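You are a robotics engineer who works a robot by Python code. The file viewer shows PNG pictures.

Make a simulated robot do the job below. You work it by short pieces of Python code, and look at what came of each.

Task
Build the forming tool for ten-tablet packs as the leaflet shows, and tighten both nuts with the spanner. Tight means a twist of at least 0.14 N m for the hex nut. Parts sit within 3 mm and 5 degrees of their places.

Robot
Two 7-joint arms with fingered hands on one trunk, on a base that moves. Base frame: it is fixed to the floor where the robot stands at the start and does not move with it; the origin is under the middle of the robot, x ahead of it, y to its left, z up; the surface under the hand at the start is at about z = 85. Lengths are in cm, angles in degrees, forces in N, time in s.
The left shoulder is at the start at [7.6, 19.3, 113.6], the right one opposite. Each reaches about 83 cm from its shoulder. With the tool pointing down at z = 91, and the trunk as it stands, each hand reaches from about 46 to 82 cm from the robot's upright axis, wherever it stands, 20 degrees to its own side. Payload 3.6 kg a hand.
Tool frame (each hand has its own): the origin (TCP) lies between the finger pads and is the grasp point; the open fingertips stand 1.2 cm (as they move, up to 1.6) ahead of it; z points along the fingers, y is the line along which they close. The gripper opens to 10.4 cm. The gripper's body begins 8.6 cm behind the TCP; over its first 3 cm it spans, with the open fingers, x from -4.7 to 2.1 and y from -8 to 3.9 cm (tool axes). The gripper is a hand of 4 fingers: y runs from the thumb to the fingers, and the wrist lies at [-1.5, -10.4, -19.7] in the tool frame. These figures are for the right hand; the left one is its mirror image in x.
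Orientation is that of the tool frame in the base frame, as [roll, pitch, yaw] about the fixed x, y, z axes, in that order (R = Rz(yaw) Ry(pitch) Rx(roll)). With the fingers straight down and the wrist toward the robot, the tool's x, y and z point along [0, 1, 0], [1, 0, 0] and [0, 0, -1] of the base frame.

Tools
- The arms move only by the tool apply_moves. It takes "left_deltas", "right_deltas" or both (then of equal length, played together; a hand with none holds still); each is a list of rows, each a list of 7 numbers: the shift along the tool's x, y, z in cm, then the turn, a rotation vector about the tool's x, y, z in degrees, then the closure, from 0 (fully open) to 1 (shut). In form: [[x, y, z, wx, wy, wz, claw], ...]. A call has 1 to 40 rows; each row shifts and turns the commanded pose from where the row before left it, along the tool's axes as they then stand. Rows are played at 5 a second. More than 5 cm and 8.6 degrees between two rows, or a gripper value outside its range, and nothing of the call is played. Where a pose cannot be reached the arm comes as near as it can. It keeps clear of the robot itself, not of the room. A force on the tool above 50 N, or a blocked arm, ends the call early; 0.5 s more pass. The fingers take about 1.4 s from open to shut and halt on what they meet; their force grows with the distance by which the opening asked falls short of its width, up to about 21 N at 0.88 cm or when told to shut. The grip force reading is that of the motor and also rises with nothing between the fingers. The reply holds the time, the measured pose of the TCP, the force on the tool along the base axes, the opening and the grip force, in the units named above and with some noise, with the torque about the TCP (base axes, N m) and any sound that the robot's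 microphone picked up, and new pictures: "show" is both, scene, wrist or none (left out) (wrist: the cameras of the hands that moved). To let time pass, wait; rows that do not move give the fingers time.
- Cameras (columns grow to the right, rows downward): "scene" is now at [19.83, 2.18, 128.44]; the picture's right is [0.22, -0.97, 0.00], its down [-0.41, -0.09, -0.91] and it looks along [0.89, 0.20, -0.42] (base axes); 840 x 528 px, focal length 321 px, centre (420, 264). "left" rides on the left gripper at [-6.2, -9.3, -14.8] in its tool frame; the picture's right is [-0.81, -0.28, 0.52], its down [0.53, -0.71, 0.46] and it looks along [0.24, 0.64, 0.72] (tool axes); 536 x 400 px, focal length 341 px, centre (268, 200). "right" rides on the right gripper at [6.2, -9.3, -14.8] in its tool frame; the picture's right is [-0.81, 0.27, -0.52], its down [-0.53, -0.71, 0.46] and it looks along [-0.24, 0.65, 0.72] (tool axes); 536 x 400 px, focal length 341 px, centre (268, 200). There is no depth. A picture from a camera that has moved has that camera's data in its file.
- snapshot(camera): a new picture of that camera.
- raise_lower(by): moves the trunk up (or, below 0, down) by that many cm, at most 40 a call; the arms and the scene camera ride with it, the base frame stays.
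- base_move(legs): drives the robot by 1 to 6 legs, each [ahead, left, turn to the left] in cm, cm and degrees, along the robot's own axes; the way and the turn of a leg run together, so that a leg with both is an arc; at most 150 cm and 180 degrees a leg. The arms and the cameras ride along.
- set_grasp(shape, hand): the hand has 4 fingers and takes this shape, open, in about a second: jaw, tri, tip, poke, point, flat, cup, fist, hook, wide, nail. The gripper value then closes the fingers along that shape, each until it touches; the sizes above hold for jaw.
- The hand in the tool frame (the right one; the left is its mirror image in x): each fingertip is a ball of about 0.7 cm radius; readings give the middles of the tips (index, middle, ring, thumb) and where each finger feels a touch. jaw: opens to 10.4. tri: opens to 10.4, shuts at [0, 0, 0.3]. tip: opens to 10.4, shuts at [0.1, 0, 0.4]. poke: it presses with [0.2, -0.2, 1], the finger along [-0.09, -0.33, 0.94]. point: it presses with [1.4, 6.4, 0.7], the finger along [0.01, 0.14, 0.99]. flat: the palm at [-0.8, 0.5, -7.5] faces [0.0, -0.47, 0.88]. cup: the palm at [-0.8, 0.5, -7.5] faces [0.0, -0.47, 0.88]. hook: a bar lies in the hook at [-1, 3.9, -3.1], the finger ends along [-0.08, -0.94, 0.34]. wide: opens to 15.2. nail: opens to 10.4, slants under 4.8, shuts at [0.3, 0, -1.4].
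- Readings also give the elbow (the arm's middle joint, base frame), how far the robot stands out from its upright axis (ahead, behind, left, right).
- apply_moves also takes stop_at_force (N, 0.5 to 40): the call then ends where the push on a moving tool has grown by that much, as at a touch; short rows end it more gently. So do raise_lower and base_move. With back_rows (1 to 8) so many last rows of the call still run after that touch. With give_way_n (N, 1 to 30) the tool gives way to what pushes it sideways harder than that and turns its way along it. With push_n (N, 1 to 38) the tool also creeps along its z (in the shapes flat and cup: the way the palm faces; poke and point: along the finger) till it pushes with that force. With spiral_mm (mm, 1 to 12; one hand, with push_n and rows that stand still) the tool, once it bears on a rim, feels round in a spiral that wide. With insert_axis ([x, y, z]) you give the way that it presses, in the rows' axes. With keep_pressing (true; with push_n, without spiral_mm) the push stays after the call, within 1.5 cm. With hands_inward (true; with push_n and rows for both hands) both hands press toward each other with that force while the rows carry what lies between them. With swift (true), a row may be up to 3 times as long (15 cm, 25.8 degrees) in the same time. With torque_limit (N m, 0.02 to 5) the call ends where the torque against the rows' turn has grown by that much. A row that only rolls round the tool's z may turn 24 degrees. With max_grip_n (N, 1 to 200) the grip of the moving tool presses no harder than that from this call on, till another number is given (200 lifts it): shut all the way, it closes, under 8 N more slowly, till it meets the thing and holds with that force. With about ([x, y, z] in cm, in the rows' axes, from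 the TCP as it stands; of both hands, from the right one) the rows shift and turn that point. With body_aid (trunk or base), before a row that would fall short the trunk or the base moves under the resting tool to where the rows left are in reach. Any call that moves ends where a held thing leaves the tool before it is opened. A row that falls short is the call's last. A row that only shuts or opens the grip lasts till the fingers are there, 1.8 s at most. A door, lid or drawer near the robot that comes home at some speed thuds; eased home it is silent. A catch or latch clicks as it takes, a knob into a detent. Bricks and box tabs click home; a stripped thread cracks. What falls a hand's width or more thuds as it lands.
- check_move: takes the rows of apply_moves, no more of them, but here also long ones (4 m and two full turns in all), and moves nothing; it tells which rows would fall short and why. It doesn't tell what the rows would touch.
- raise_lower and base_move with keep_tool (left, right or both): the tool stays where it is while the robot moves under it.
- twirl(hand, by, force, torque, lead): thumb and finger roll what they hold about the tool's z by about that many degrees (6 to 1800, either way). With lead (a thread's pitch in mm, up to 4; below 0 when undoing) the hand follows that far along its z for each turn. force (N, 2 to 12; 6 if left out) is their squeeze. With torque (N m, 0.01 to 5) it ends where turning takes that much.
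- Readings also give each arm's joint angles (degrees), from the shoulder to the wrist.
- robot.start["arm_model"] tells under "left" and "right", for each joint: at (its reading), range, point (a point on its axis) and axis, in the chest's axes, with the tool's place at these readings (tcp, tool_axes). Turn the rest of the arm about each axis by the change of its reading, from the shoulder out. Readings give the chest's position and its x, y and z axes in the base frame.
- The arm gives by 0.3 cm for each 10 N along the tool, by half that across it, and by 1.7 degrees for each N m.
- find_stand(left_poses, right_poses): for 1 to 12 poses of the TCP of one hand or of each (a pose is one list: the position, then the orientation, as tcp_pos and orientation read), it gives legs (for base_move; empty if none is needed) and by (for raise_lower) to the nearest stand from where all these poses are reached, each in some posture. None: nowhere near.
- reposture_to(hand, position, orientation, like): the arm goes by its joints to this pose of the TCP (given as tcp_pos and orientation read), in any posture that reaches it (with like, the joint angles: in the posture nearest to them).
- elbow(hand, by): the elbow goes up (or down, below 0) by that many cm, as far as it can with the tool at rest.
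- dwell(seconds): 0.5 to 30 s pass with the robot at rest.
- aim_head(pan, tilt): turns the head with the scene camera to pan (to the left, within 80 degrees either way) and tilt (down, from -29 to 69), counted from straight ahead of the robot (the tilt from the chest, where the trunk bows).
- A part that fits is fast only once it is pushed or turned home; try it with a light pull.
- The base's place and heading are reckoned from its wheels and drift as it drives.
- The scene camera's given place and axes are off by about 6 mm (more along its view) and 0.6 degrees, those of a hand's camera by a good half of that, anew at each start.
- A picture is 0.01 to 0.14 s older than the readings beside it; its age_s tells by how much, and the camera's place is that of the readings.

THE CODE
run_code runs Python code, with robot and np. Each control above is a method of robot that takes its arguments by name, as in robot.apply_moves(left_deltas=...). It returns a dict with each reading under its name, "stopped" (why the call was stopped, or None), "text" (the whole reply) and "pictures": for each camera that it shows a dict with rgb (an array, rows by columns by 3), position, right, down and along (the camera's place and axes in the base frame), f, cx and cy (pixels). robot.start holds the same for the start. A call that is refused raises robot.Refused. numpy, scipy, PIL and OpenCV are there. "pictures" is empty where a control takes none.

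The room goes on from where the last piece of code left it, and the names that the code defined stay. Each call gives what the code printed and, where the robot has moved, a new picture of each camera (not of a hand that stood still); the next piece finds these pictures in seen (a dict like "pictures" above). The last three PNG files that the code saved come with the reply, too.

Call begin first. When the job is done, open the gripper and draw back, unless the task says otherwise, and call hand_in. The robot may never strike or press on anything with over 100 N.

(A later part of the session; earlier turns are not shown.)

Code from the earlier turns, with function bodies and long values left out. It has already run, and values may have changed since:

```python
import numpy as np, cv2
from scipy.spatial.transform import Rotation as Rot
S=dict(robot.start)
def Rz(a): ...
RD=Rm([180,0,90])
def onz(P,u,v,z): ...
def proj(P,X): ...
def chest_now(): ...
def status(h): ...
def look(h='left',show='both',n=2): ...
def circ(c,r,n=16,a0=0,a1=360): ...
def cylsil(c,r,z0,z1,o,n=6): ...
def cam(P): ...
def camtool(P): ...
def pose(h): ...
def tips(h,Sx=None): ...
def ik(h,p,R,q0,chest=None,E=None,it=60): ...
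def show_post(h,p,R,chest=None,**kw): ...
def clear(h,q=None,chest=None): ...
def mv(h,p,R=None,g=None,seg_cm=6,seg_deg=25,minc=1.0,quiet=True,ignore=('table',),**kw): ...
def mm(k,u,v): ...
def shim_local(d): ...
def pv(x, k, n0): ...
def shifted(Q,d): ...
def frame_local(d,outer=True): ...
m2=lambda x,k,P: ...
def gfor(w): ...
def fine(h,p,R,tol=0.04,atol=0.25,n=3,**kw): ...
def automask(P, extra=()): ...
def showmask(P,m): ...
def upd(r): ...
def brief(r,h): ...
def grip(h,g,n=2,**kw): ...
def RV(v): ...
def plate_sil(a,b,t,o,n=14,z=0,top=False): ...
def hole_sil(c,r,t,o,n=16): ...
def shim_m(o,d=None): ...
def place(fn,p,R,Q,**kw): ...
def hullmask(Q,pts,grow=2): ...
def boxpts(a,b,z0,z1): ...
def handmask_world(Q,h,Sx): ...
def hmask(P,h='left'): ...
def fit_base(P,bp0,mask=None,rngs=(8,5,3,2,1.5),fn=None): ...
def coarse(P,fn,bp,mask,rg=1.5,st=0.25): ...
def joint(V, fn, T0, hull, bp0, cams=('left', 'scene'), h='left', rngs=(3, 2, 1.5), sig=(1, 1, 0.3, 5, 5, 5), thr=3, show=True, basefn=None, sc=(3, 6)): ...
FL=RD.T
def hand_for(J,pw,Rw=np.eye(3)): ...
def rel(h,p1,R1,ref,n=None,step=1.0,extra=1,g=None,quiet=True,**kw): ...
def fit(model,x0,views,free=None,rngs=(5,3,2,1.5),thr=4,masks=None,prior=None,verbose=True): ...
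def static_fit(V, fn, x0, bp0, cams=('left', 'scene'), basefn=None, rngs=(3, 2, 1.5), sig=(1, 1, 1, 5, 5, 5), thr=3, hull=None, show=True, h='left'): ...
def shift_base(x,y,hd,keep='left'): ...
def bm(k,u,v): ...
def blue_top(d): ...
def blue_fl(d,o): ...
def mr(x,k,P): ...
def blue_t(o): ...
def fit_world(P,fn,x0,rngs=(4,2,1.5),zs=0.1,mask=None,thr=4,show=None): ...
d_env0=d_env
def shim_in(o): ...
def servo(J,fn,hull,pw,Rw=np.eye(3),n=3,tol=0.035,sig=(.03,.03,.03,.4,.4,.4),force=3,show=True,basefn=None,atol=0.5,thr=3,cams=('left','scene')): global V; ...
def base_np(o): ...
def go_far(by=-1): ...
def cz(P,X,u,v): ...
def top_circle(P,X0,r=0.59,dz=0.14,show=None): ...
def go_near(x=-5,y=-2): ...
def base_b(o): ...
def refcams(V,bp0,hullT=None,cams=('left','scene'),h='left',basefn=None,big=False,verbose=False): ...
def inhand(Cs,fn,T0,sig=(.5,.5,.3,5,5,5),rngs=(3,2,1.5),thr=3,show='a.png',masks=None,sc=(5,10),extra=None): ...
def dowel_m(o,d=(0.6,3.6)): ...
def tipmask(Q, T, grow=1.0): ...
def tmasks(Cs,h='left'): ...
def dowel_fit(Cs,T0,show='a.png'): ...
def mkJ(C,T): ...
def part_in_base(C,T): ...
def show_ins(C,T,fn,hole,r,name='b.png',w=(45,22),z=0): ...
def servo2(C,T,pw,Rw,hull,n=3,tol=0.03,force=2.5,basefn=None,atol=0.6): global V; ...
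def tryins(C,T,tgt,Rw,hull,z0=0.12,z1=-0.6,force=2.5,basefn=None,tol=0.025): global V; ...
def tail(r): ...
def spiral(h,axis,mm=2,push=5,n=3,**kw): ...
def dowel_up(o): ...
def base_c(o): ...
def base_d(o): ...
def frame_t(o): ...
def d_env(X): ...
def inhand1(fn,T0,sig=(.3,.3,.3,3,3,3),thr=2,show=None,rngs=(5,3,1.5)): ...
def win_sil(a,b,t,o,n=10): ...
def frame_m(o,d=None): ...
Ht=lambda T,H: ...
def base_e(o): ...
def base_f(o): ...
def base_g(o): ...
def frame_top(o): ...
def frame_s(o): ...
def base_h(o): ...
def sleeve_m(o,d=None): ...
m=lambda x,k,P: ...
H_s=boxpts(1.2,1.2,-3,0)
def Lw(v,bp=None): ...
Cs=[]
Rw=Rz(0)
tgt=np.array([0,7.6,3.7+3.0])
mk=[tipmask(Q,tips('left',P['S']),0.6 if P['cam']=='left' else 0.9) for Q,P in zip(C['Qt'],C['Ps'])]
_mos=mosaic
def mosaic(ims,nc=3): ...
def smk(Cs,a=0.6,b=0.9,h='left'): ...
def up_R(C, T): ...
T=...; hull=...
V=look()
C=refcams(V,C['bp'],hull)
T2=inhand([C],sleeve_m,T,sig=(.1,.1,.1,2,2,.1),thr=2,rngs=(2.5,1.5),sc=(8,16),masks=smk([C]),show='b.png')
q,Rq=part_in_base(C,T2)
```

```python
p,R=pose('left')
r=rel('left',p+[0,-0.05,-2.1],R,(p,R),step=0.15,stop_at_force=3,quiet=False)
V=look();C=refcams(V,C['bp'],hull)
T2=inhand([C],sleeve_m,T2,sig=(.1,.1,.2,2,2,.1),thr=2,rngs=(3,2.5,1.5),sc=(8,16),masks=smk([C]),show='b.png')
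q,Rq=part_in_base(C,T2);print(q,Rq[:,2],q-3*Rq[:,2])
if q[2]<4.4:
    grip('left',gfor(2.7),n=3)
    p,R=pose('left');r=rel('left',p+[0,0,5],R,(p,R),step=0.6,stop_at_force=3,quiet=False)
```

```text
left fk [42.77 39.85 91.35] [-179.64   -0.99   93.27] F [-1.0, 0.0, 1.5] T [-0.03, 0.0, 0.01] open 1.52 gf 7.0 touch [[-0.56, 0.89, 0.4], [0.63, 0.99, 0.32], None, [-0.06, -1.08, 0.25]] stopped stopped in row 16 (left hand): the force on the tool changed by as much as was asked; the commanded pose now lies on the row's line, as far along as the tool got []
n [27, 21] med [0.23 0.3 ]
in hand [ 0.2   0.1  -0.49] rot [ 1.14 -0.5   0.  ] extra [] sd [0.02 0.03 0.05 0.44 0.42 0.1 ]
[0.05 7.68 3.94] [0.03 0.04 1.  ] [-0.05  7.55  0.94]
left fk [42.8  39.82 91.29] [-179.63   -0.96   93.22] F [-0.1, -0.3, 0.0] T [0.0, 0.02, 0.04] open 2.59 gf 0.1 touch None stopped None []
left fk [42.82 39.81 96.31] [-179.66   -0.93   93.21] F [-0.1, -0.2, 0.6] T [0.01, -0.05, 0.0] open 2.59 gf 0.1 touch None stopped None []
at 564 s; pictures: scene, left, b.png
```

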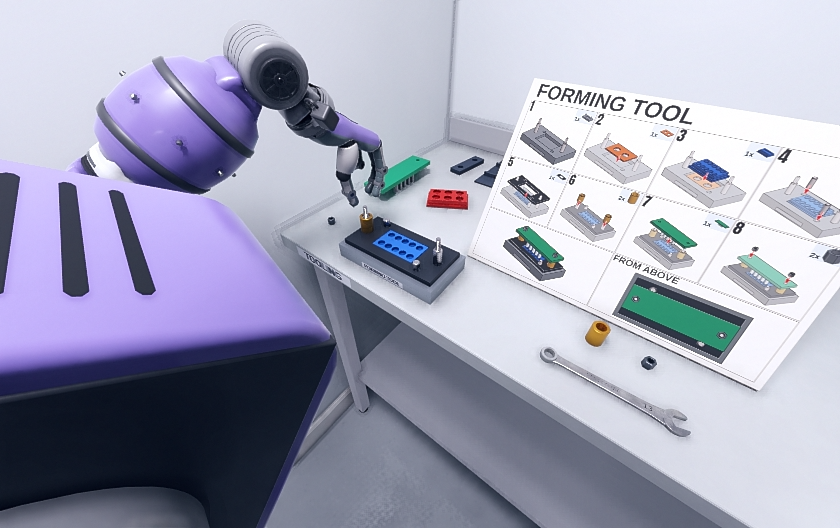

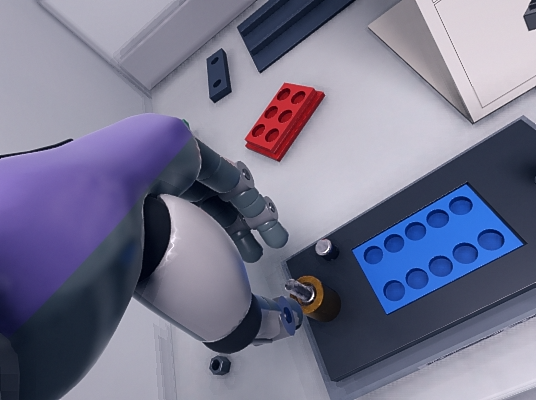

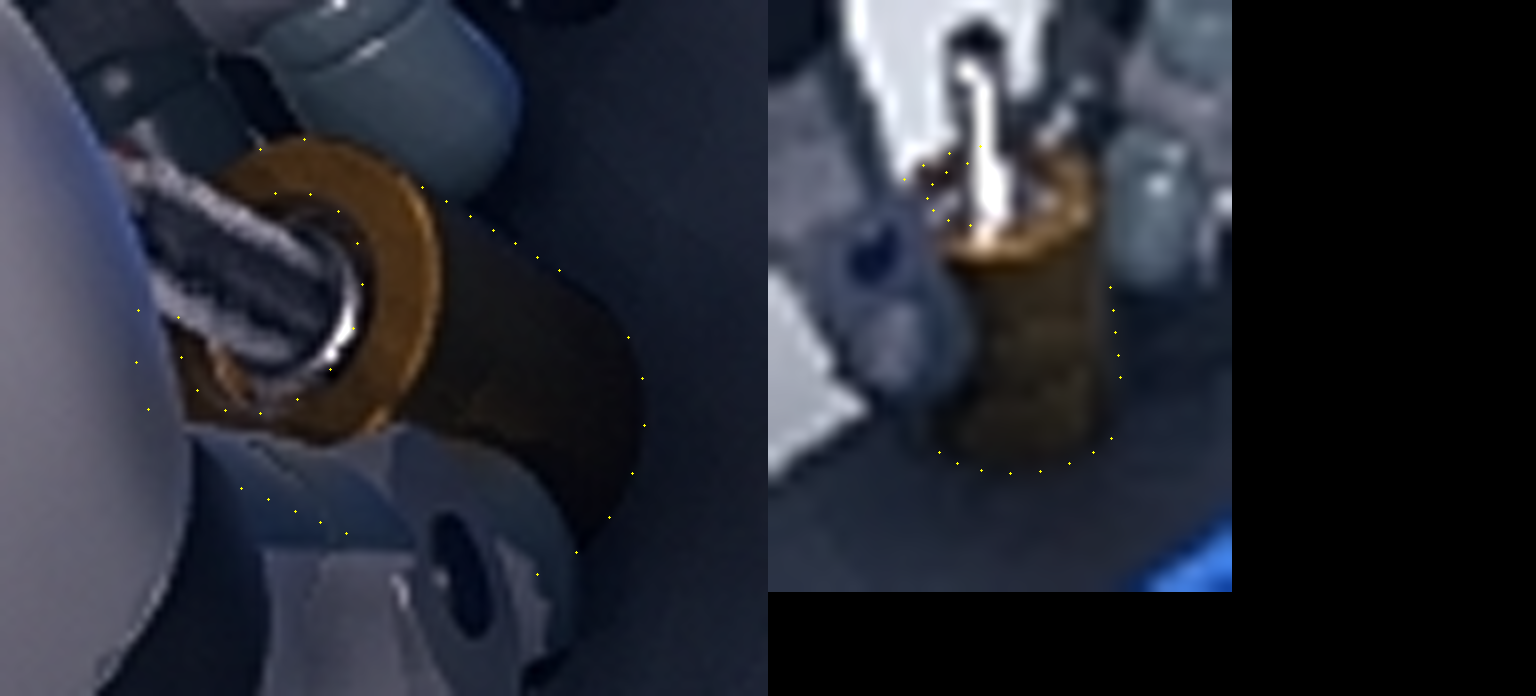

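```python
V=look();P=V['scene'];Q=cam(P)
S2=onz(Q,601,325,88);print('sleeve2',S2,'nut2',onz(Q,650,359,85.9),'ring',onz(Q,549,354,85.5),'open',onz(Q,680,425,85.4),'leaf foot',onz(Q,467,255,85),onz(Q,761,390,85))
for yw in(0,-20,-40,-60,-90):
    R=Rz(yw)@RD;q=np.array(S['left_joint angles'])
    p0,R0=pose('left')
    for t in np.linspace(0,1,8)[1:]:
        q,e=ik('left',p0+(np.r_[S2[:2],87.35]-p0)*t,Rz(3+(yw-3)*t)@RD,q,it=15)
    print(yw,np.round(q),e,clear('left',q))
```

```text
sleeve2 [48.61  0.36 88.  ] nut2 [49.16 -6.43 85.9 ] ring [41.74  4.11 85.5 ] open [ 42.47 -11.06  85.4 ] leaf foot [52.5 24.2 85. ] [ 54.03 -18.25  85.  ]
0 [-31. 149.  48. 118.  57. -61. 108.] 1.2387859598586891e-05 {'leaf': (1.8, 'tip'), 'lwall': (27.5, 'elbow'), 'bwall': (41.2, 'hand3'), 'table': (1.1, 'tip')}
-20 [-30. 143.  46. 118.  54. -46.  88.] 1.2168149180178343e-05 {'leaf': (1.6, 'tip'), 'lwall': (24.4, 'elbow'), 'bwall': (40.9, 'hand3'), 'table': (1.1, 'tip')}
-40 [-29. 139.  43. 115.  63. -31.  60.] 2.519433949416884e-05 {'leaf': (1.7, 'tip'), 'lwall': (22.6, 'elbow'), 'bwall': (40.9, 'hand3'), 'table': (1.1, 'tip')}
-60 [-30. 138.  44. 108.  98. -23.   8.] 0.0003403037496502768 {'leaf': (2.0, 'tip'), 'lwall': (21.9, 'elbow'), 'bwall': (41.2, 'hand3'), 'table': (1.1, 'tip')}
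-90 [-41. 137.  56.  94. 134. -41. -55.] 7.869534930202076e-05 {'leaf': (2.8, 'tip'), 'lwall': (22.2, 'elbow'), 'bwall': (41.6, 'wrist'), 'table': (1.1, 'tip')}
at 565 s; pictures: scene
```

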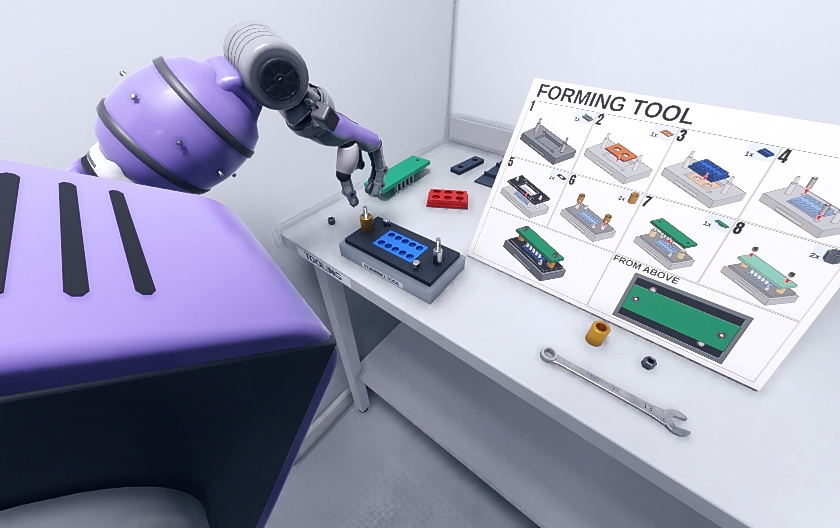

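```python
BP0=np.array([43.75,30.74,87.99,1.47]);BPn=C['bp'].copy();BP=BPn.copy()
def d_env(X):
    return d_env0(Rz(BP0[3]-BPn[3])@(X-np.array([BPn[0],BPn[1],0]))+np.array([BP0[0],BP0[1]-0.1,0]))
Rg=Rz(-30)@RD
mv('left',[42.8,39.8,98.5],Rz(3)@RD)
mv('left',[44,20,98.5],Rz(-15)@RD,g=gfor(3.8))
mv('left',[47.5,0.4,94],Rg);status('left')
V=look();P=V['left'];print(proj(cam(P),S2))
x=fit_world(P,sleeve_m,np.r_[S2,0],rngs=(12,8,4,2,1.5),show='a.png')
```

```text
q [-24.5, 135.4, 53.7, 120.2, 69.9, -47.3, 64.5] elbow [29.5, 32.34, 123.37] {'leaf': (6.1, 'tip'), 'lwall': (22.0, 'elbow'), 'bwall': (44.5, 'hand3'), 'table': (7.9, 'tip')}
[303.73 290.9 ]
n [42] med [0.18]
fit [ 48.31   0.32  88.15 -32.9 ]
at 573 s; pictures: scene, left, a.png
```

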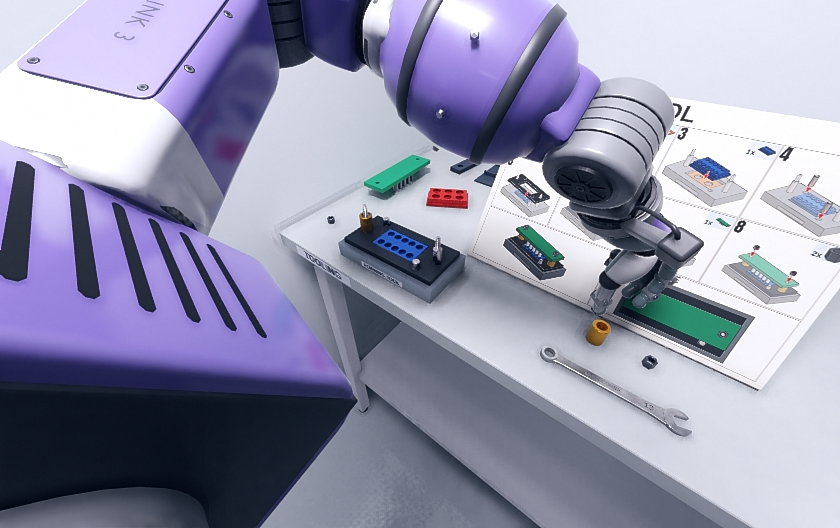

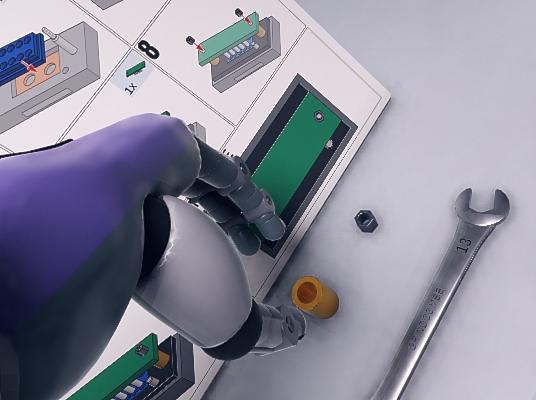

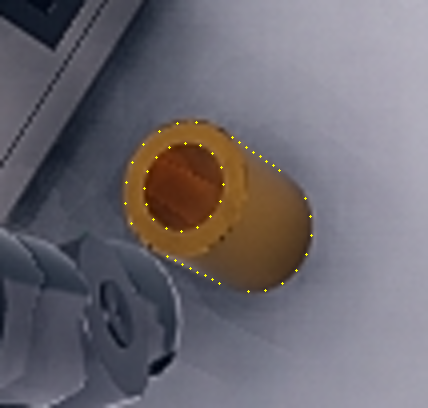

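```python
Vspan=[V]
S2=np.r_[x[:2],88.0]
p,R=pose('left');r=rel('left',np.array([S2[0],S2[1],90.3]),Rg,(p,R),step=1.2,stop_at_force=3)
V=look();Vspan.append(V);x=fit_world(V['left'],sleeve_m,np.r_[S2,0]);S2=np.r_[x[:2],88.0]
p,R=pose('left');r=rel('left',np.array([S2[0],S2[1],87.35]),Rg,(p,R),step=0.6,stop_at_force=3,quiet=False);status('left')
V=look();Vspan.append(V);x=fit_world(V['left'],sleeve_m,np.r_[S2,0],show='a.png')
if not r['stopped'] and np.linalg.norm(x[:2]-pose('left')[0][:2])<0.4:
    p,R=pose('left');r=rel('left',np.array([x[0],x[1],87.35]),Rg,(p,R),step=0.6)
    grip('left',1.0,n=3,max_grip_n=9)
    p,R=pose('left');r=rel('left',p+[-0.5,0,5],R,(p,R),step=0.8,quiet=False)
    V=look();P=V['left']
    C1=dict(Qt=[camtool(P)],Ps=[P]);T=inhand([C1],sleeve_m,(np.array([0.05,0.0,-0.6]),FL),sig=(.15,.15,.1,3,3,.1),thr=2,rngs=(5,3,1.5),sc=(6,6),masks=smk([C1]),show='b.png')
```

```text
n [38] med [0.18]
fit [48.28  0.31 88.19 24.45]
left fk [48.23  0.29 87.32] [-179.89    0.27   59.97] F [-0.5, -0.5, 0.2] T [-0.01, 0.0, -0.03] open 3.5 gf 0.0 touch None stopped None []
  q [-34.0, 137.0, 51.3, 117.7, 56.9, -43.2, 71.8] elbow [31.35, 31.5, 119.63] {'leaf': (2.1, 'tip'), 'lwall': (23.1, 'elbow'), 'bwall': (41.9, 'hand3'), 'table': (1.1, 'tip')}
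n [22] med [0.14]
fit [48.29  0.32 88.07 36.93]
left fk [48.32  0.36 87.37] [179.91  -0.1   60.08] F [0.6, 0.7, 0.2] T [0.01, -0.01, -0.01] open 1.66 gf 6.2 touch [[-0.68, 1.13, 0.42], [0.63, 1.09, 0.47], None, [0.02, -1.03, 0.32]] stopped None []
left fk [47.77  0.32 92.28] [179.94  -0.18  59.96] F [0.0, -0.4, -0.3] T [-0.04, 0.02, 0.02] open 1.64 gf 9.7 touch [[-0.72, 1.09, 0.51], [0.63, 1.08, 0.23], None, [0.17, -1.06, 0.23]] stopped None []
n [27] med [0.16]
in hand [-0.13 -0.04 -0.54] rot [-6.42  3.87 -0.  ] extra [] sd [0.03 0.04 0.07 0.44 0.43 0.1 ]
at 582 s; pictures: scene, left, a.png, b.png
```

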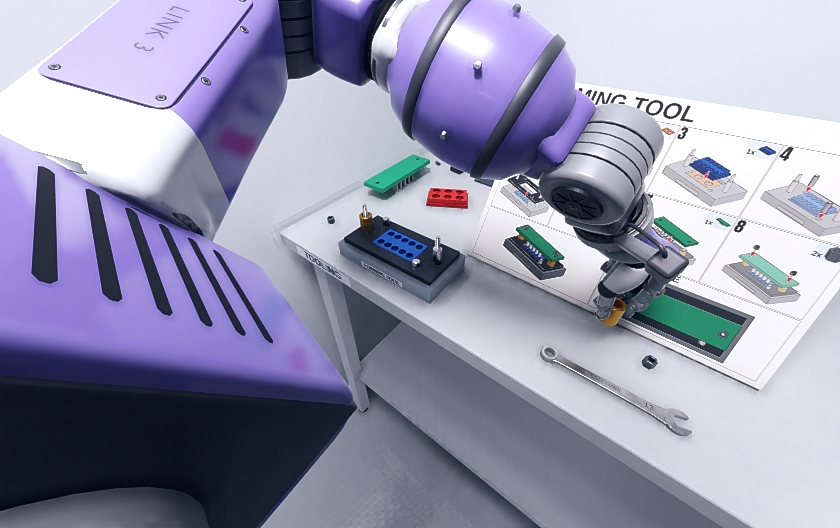

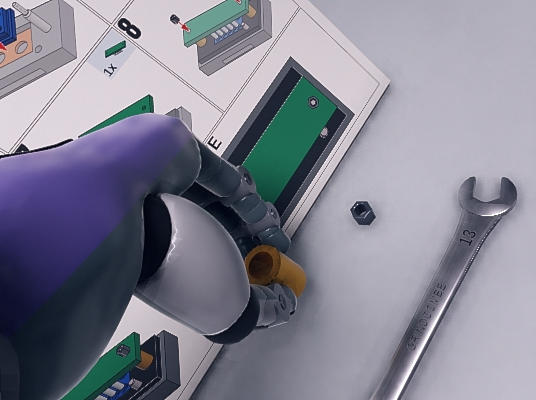

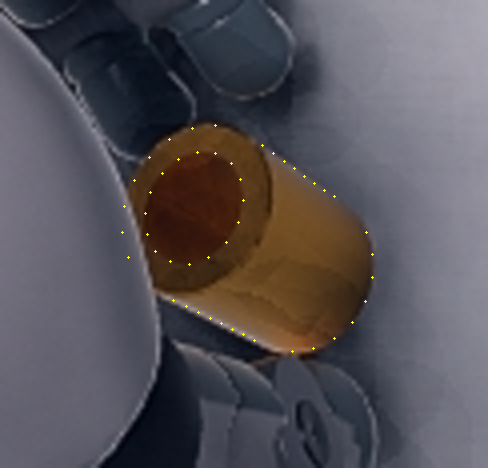

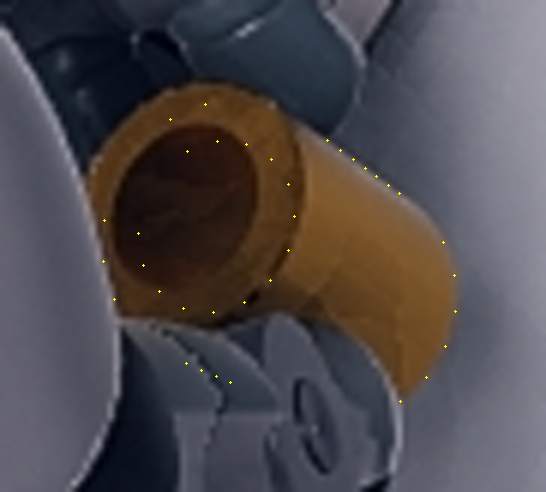

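```python
T=inhand([C1],sleeve_m,(np.array([0.2,0.15,-0.62]),FL),sig=(.15,.15,.1,3,3,.1),thr=2,rngs=(3,1.5),sc=(6,6),masks=smk([C1]),show='b.png')
mv('left',[46,5,98],Rg)
mv('left',[44,20,98],Rz(-25)@RD)
Cs=[]
for yw in(-30,3):
    R=Rz(yw)@RD;mv('left',Lw([0,-7.6,9.6])-R@T[0],R)
    V=look();C=refcams(V,BP,H_s@T[1].T+T[0],verbose=True);print(C['bp']);Cs.append(C)
T=inhand(Cs,sleeve_m,T,sig=(.2,.2,.15,4,4,.1),thr=2,rngs=(3,2.5,1.5),sc=(6,12),masks=smk(Cs))
print(part_in_base(C,T)[0],T[1][:,2])
```

```text
n [14] med [0.17]
in hand [ 0.2   0.16 -0.66] rot [-0.56 -4.12 -0.  ] extra [] sd [0.05 0.05 0.09 0.65 0.85 0.1 ]
n [100, 226] med [0.13 0.19]
[43.17 32.28 87.87  3.34]
n [68, 223] med [0.16 0.17]
[43.19 32.24 87.95  3.37]
n [29, 22, 30, 12] med [0.09 0.2  0.17 0.21]
in hand [ 0.05  0.26 -0.69] rot [2.05 3.71 0.  ] extra [] sd [0.01 0.02 0.03 0.28 0.23 0.1 ]
[ 0.19 -7.61  9.61] [ 0.01  0.03 -1.  ]
at 590 s; pictures: scene, left, b.png, a.png
```

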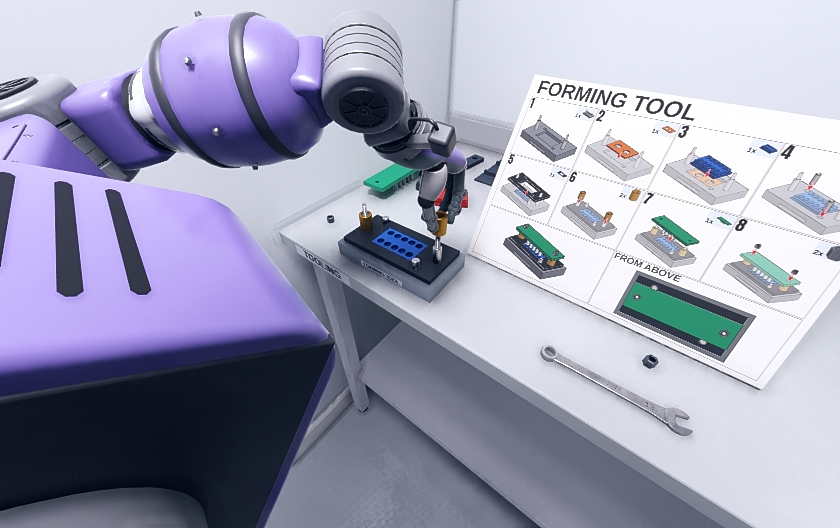

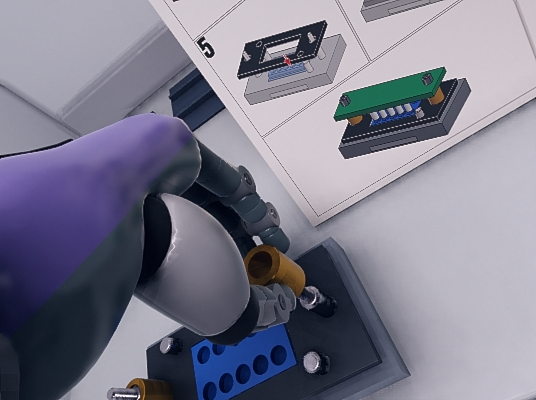

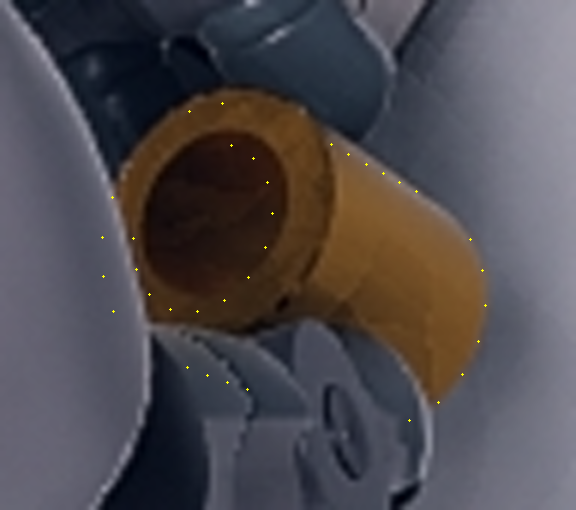

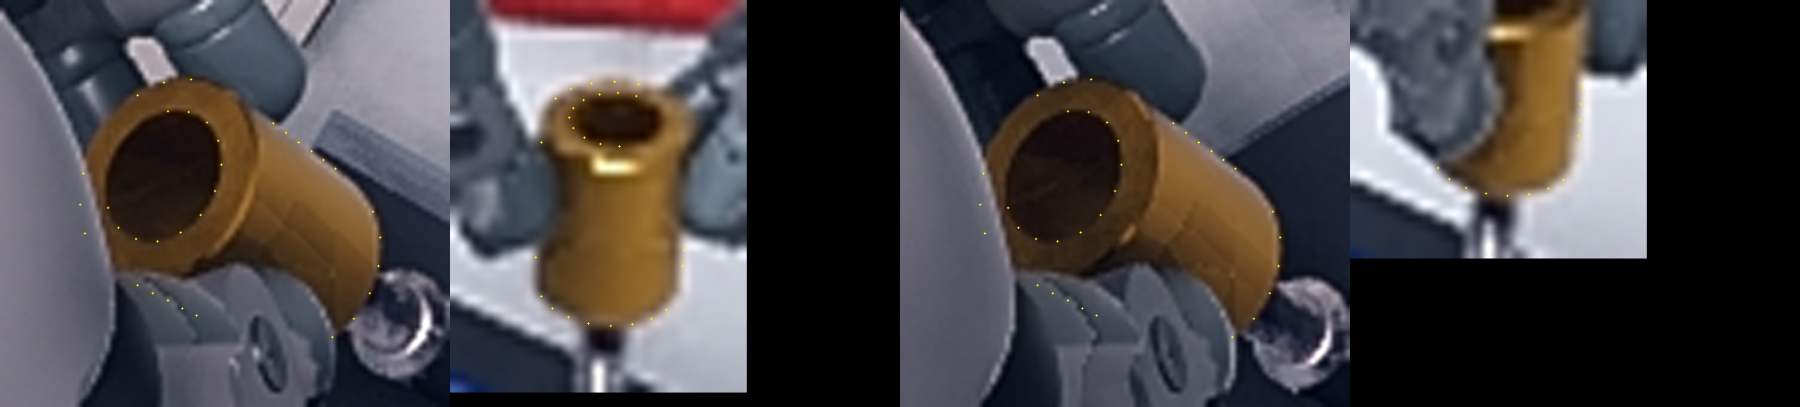

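```python
tgt=np.array([0,-7.6,6.7]);Rw=Rz(-12)
def sl_refit(C,T,z=.1):
    T=inhand([C],sleeve_m,T,sig=(.1,.1,z,2,2,.1),thr=2,rngs=(2.5,1.5),sc=(8,16),masks=smk([C]),show='b.png')
    q,Rq=part_in_base(C,T);print('top',q,'axis',Rq[:,2],'bottom',q-3*Rq[:,2]);return T
hull=H_s@T[1].T+T[0]
C=servo2(C,T,tgt+[0,0,2.3],Rw,hull,n=2);T=sl_refit(C,T)
for i in range(2):
    hull=H_s@T[1].T+T[0]
    C=servo2(C,T,tgt+[0,0,0.2],Rw,hull,n=2,tol=0.025);T=sl_refit(C,T)
r=rel('left',*hand_for(mkJ(C,T),tgt+[0,0,-0.8],Rw),C['hand'],step=0.1,stop_at_force=2.5,quiet=False)
V=look();C=refcams(V,C['bp'],hull);T2=sl_refit(C,T)
```

```text
err [ 0.09  0.   -0.1 ] [ 0.31 -0.12  0.19] base [43.18 32.2  88.09  3.39]
err [ 0.09  0.07 -0.34] [ 0.09  0.32 -0.3 ] base [43.   32.03 88.37  3.85]
n [31, 16] med [0.14 0.71]
in hand [ 0.02  0.21 -0.77] rot [-0.11  0.17  0.  ] extra [] sd [0.02 0.03 0.05 0.37 0.34 0.1 ]
top [ 0.03 -7.56  8.74] axis [ 0. -0.  1.] bottom [ 0.02 -7.55  5.74]
err [-0.07  0.02 -0.  ] [-0.27  0.01 -0.28] base [42.98 32.08 88.31  3.85]
err [0.03 0.02 0.06] [-0.29 -0.08 -0.28] base [42.99 32.09 88.36  3.87]
n [30, 15] med [0.13 0.34]
in hand [ 0.    0.17 -0.78] rot [-0.49 -0.25 -0.  ] extra [] sd [0.02 0.03 0.05 0.4  0.33 0.1 ]
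top [-0.02 -7.59  6.98] axis [-0.01  0.01  1.  ] bottom [ 0.01 -7.63  3.98]
err [-0.01  0.06 -0.02] [0.24 0.07 0.27] base [43.   32.03 88.38  3.74]
err [ 0.06 -0.04 -0.02] [0.1  0.16 0.17] base [42.95 32.08 88.33  3.96]
n [30, 16] med [0.15 0.43]
in hand [-0.01  0.14 -0.82] rot [-0.24  0.07  0.  ] extra [] sd [0.02 0.03 0.05 0.41 0.33 0.1 ]
top [ 0.03 -7.65  6.92] axis [-0. -0.  1.] bottom [ 0.04 -7.64  3.92]
left fk [43.4  24.59 93.45] [179.37  -0.57  81.67] F [-1.0, 0.7, -0.8] T [0.02, 0.03, -0.03] open 1.68 gf 9.1 touch [[-0.76, 1.04, 0.43], [0.59, 1.09, 0.32], None, [0.11, -0.98, 0.31]] stopped None []
n [31, 17] med [0.16 0.72]
in hand [-0.01  0.21 -0.71] rot [0.5  2.98 0.  ] extra [] sd [0.02 0.03 0.05 0.41 0.35 0.1 ]
top [ 0.04 -7.57  6.11] axis [-0.   -0.06  1.  ] bottom [ 0.05 -7.4   3.11]
at 601 s; pictures: scene, left, b.png
```

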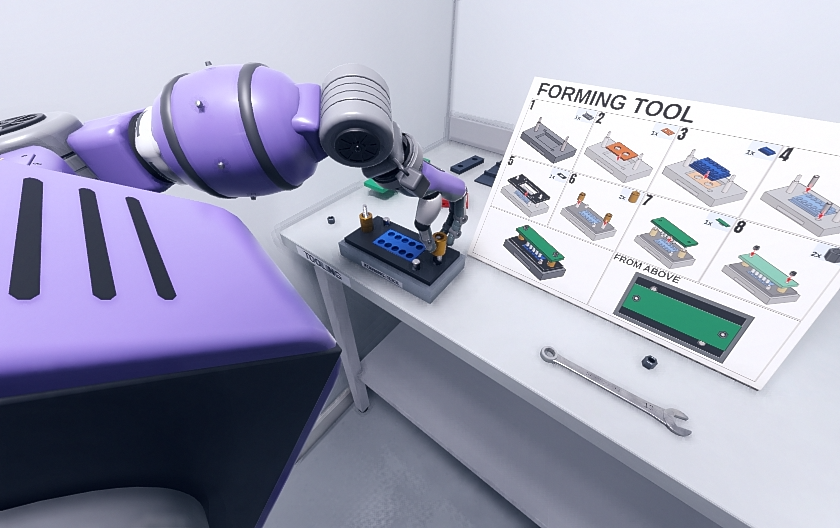

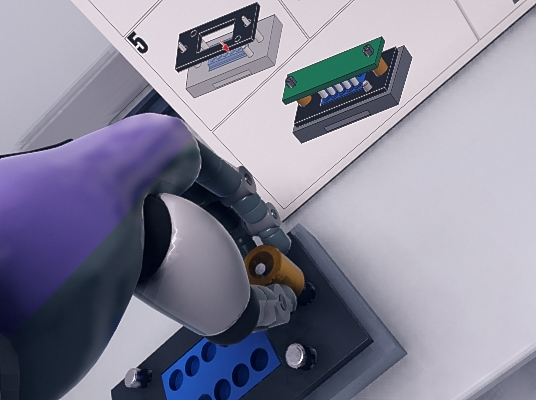

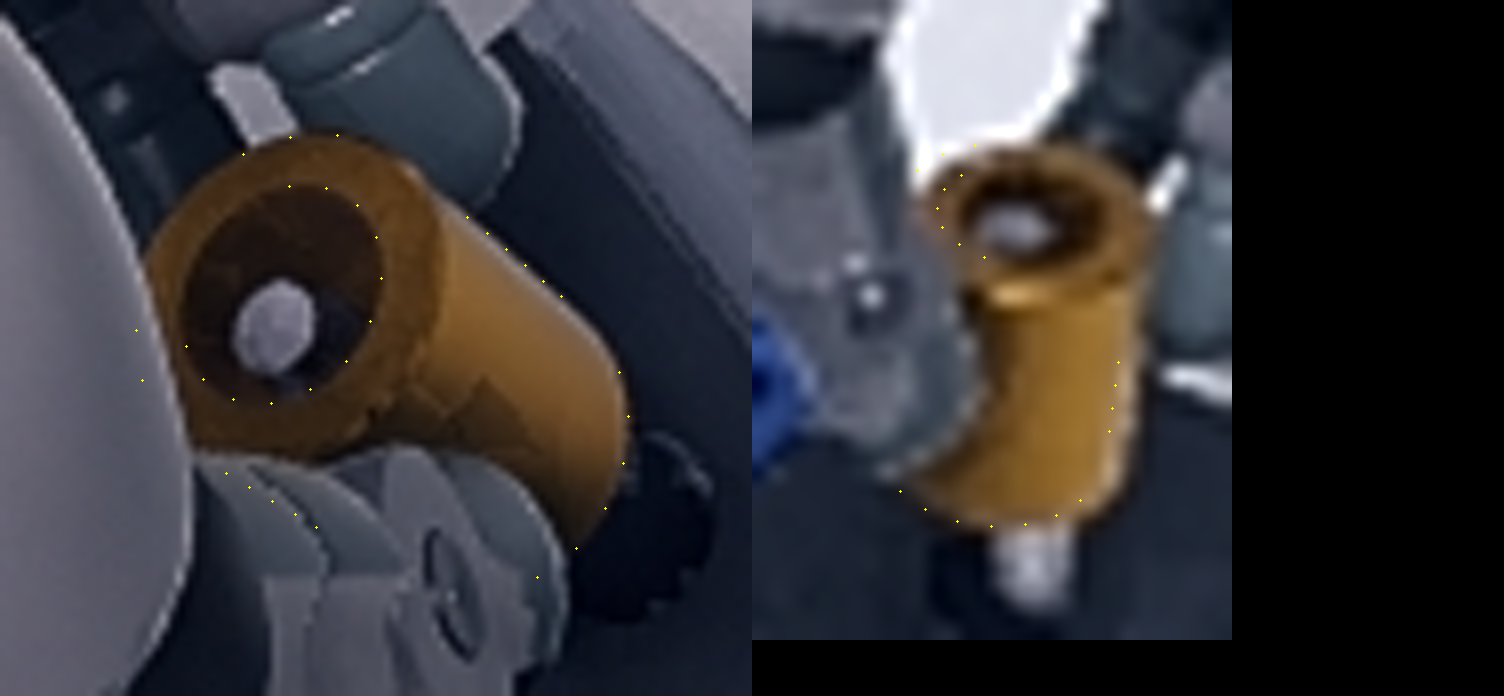

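```python
p,R=pose('left')
r=rel('left',p+[0,0.03,-2.5],R,(p,R),step=0.15,stop_at_force=3,quiet=False)
V=look();C=refcams(V,np.array([43.19,32.2,88.03,3.25]),hull,verbose=True);print(C['bp']);T2=sl_refit(C,T2,.2)
q,Rq=part_in_base(C,T2)
if pose('left')[0][2]<91.7:
    grip('left',gfor(2.7),n=3)
    p,R=pose('left');r=rel('left',p+[0,0,6],R,(p,R),step=0.6,stop_at_force=3,quiet=False)
```

```text
left fk [43.39 24.64 91.82] [179.36  -0.65  81.52] F [0.3, 0.8, -1.6] T [0.05, -0.02, -0.03] open 1.68 gf 9.2 touch [[-0.67, 1.04, 0.36], [0.6, 1.12, 0.45], None, [0.08, -0.97, 0.31]] stopped stopped in row 13 (left hand): the force on the tool changed by as much as was asked; the commanded pose now lies on the row's line, as far along as the tool got []
n [32, 183] med [0.16 0.17]
[43.17 32.26 87.99  3.08]
n [29, 14] med [0.41 0.15]
in hand [ 0.04  0.22 -0.59] rot [ 0.13 -1.71 -0.  ] extra [] sd [0.03 0.04 0.06 0.51 0.53 0.1 ]
top [ 0.03 -7.69  4.5 ] axis [ 0.   -0.03  1.  ] bottom [ 0.02 -7.61  1.5 ]
at 605 s; pictures: scene, left, b.png
```

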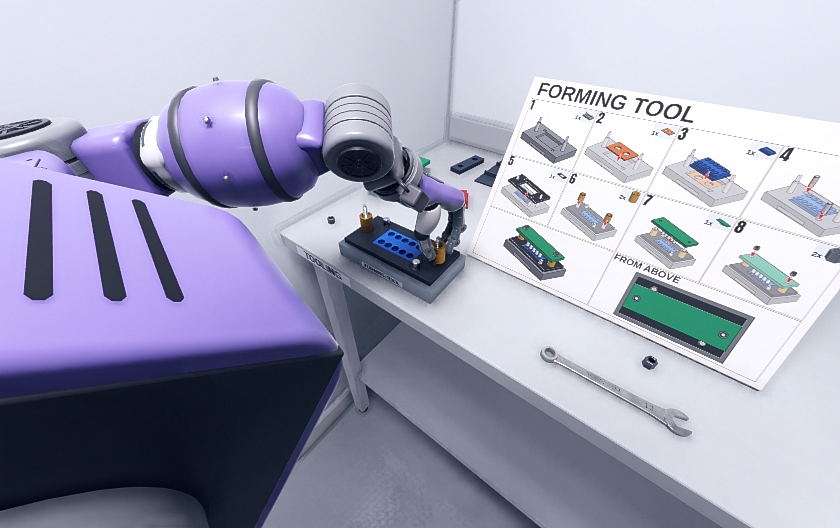

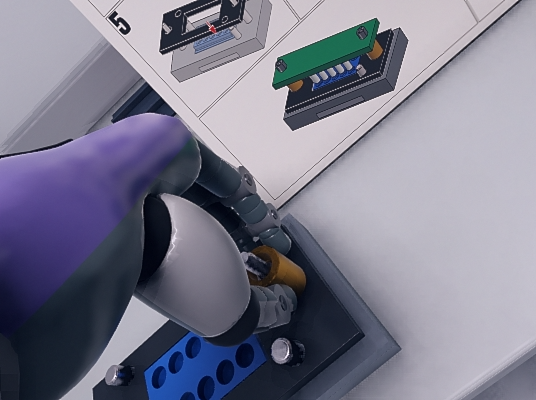

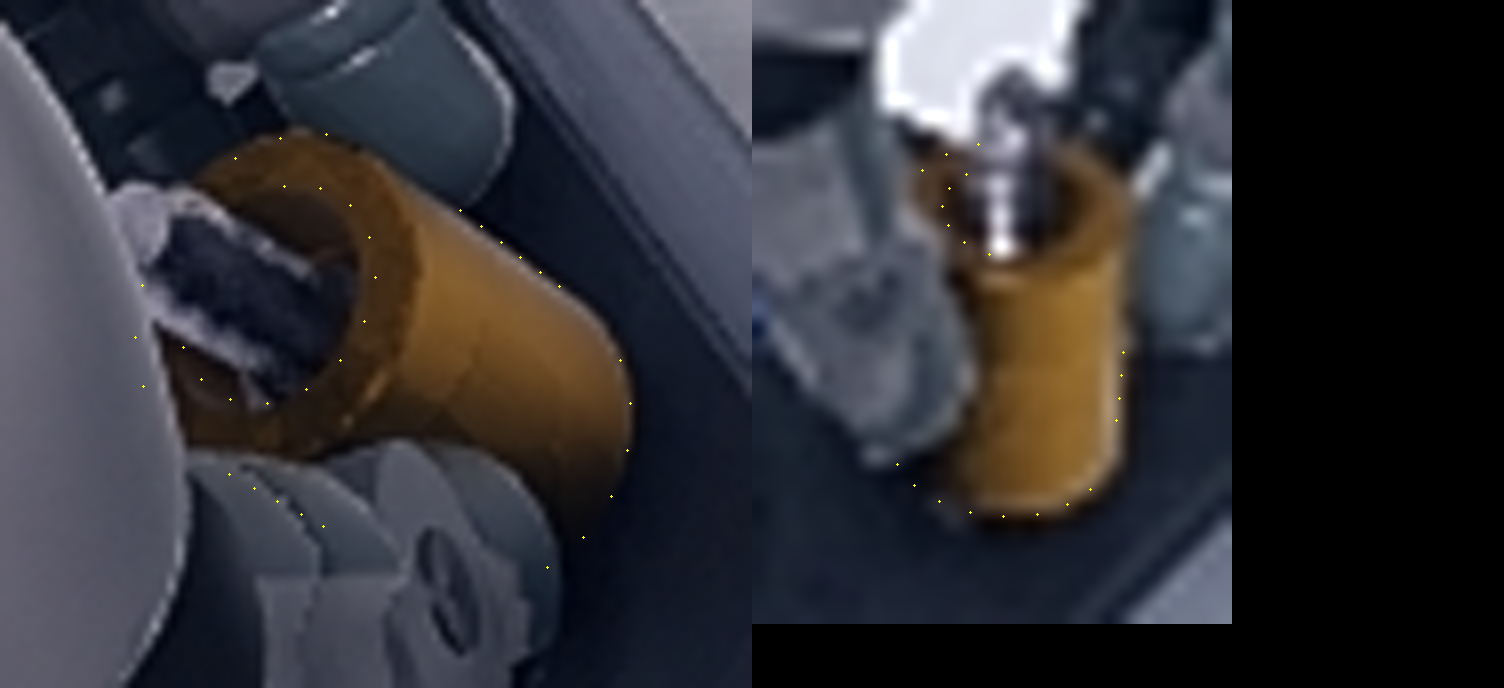

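```python
grip('left',gfor(2.7),n=3)
p,R=pose('left');r=rel('left',p+[0,0,6],R,(p,R),step=0.6,stop_at_force=3,quiet=False)
mv('left',[40,33,100],Rz(3)@RD)
V=look();C=refcams(V,np.array([43.19,32.2,88.03,3.25]),verbose=True);print(C['bp'])
def sl_top(o):
    a=np.degrees(np.arctan2(o[1],o[0]))
    return np.vstack([circ([0,0,0],0.73,8,a-70,a+90),circ([0,0,-0.03],1.1,8,a+110,a+260),cylsil([0,0],1.13,-2.8,-.2,o,8),circ([0,0,-2.97],1.1,8,a-65,a+75)])
for s in(-1,1):
    J=static_fit(V,sl_top,[0,s*7.6,3.93,0,0,0],C['bp'],sig=(.05,.05,.4,.5,.5,.1),thr=2,rngs=(3,2,1.5),show=(s==-1))
```

```text
left fk [43.38 24.5  91.93] [179.3   -0.56  81.54] F [0.9, 0.6, -0.1] T [-0.03, 0.02, -0.02] open 2.7 gf 0.0 touch None stopped None []
left fk [43.42 24.62 97.94] [179.25  -0.56  81.55] F [-0.2, 0.5, -0.7] T [0.02, 0.01, 0.0] open 2.71 gf 0.0 touch None stopped None []
n [215, 228] med [0.15 0.18]
[43.14 32.33 87.94  3.28]
n [211, 231, 30, 38] med [0.15 0.19 0.21 0.27]
base [43.14 32.33 87.94  3.26  0.14  0.05] part in tool [-8.56  3.14  8.01] [ 0.63 -0.07  0.  ] sd [0.01 0.02 0.04 0.35 0.32 0.1 ]
part in base [-0.04 -7.64  4.05] [-0.21  0.59  0.02] cam [-0.13  0.12 -0.05 -0.02 -0.11 -0.12]
n [211, 230, 0, 37] med [ 0.15  0.18 -1.    0.33]
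base [43.14 32.33 87.94  3.27  0.15  0.04] part in tool [6.7  3.19 8.27] [-0.03  0.09 -0.  ] sd [0.04 0.04 0.05 0.47 0.48 0.1 ]
part in base [-0.01  7.61  3.86] [-0.06 -0.07  0.01] cam [-0.14  0.09 -0.02 -0.02 -0.07 -0.07]
at 611 s; pictures: scene, left, a.png
```

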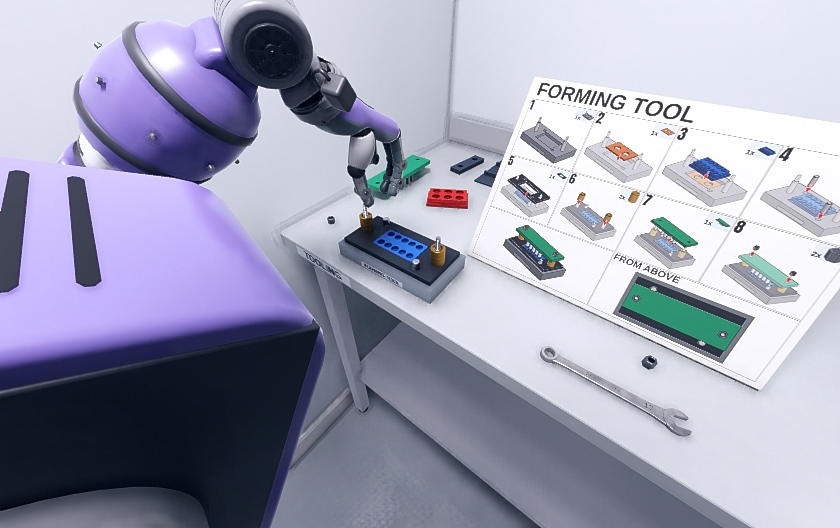

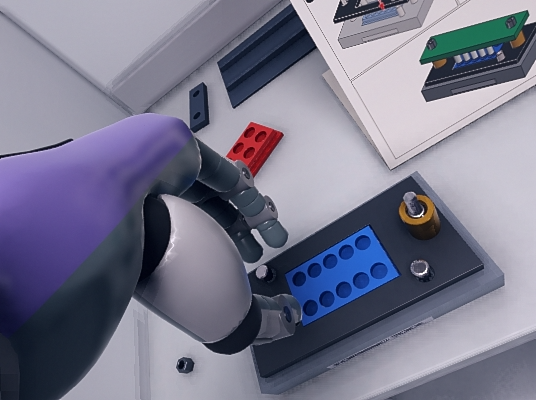

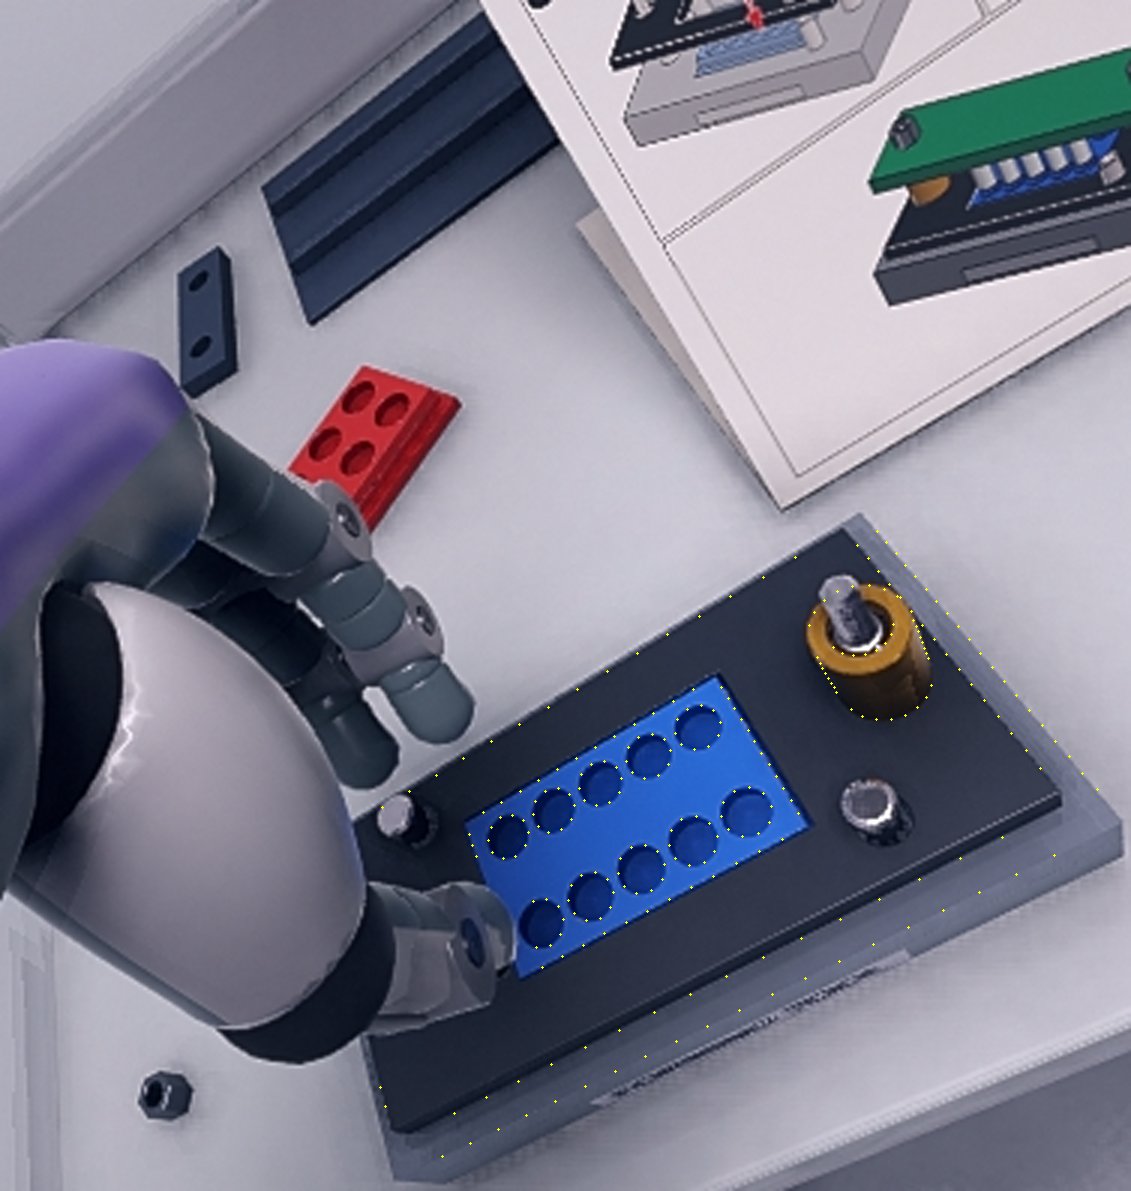

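```python
BPn=np.array([43.17,32.25,88.0,3.27]);BP=BPn.copy()
def o2n(X):
    X=np.array(X,float);return Rz(BPn[3]-BP0[3])@(X-[BP0[0],BP0[1],0])+[BPn[0],BPn[1],0]
G=o2n([65.4,49.5,88.5]);print(G,S['robot x, y, heading'],chest_now()[0])
print(robot.start['arm_model']['left'])
grip('left',gfor(7),n=3)
show_post('left',G,Rz(93)@RD,sw=range(-30,76,15))
q=np.array(S['left_joint angles']);p0,R0=pose('left')
for t in np.linspace(0,1,10)[1:]:
    q,e=ik('left',p0+(G+[0,0,8]-p0)*t,Rz(3+90*t)@RD,q,it=15);print(np.round(q),round(e,2),{k:v for k,v in clear('left',q).items() if v[0]<8})
```

```text
[64.22 51.68 88.5 ] [-6.0, -1.58, -9.8] [  0.34  -2.7  112.5 ]
{'at': [4.66, 77.29, 85.99, 122.22, 97.39, -112.14, 21.15], 'range': [[-66.0, 170.0], [-23.0, 147.0], [-147.0, 147.0], [2.0, 144.0], [-164.0, 164.0], [-115.0, 115.0], [-172.0, 172.0]], 'point': [[2.0, 12.46, 0.0], [2.0, 19.26, 0.0], [2.17, 28.39, -2.05], [2.53, 50.34, -3.99], [2.4, 50.0, 5.66], [2.06, 43.45, 24.12], [7.14, 43.45, 22.01]], 'axis': [[0.0, -1.0, 0.0], [0.9967, 0.0, 0.0813], [-0.0179, -0.9755, 0.2192], [0.9998, -0.0154, 0.013], [0.0174, 0.3345, -0.9422], [-0.1387, -0.9324, -0.3336], [-0.9237, 0.0004, 0.3831]], 'slides': [False, False, False, False, False, False, False], 'tcp': [21.06, 41.94, 12.41], 'tool_axes': [[0.0006, 1.0, 0.0004], [0.8618, -0.0007, 0.5072], [0.5072, 0.0001, -0.8618]]}
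left fk [ 39.93  32.97 100.07] [179.99  -0.41  93.38] F [-0.4, -0.5, 0.0] T [0.02, -0.01, -0.02] open 6.87 gf 0.0 touch None stopped None []
[  3.  76.  54. 124.  67. -91.  42.] 0.0 {'lwall': (7.1, 'elbow')}
[  2.  82.  50. 118.  63. -89.  51.] 0.0 {'lwall': (7.1, 'elbow')}
[  1.  88.  46. 111.  61. -86.  60.] 0.0 {'lwall': (7.4, 'elbow')}
[ -2.  96.  42. 103.  62. -83.  70.] 0.01 {}
[ -7. 105.  40.  93.  65. -80.  78.] 0.0 {}
[-14. 113.  40.  80.  70. -78.  84.] 0.0 {}
[-23. 122.  41.  64.  77. -77.  86.] 0.0 {}
[-36. 133.  44.  38.  86. -77.  82.] 0.0 {'lwall': (5.9, 'fing')}
[-49. 142.  44.  13.  95. -79.  78.] 4.05 {'lwall': (5.0, 'fing')}
at 613 s; pictures: scene, left
```

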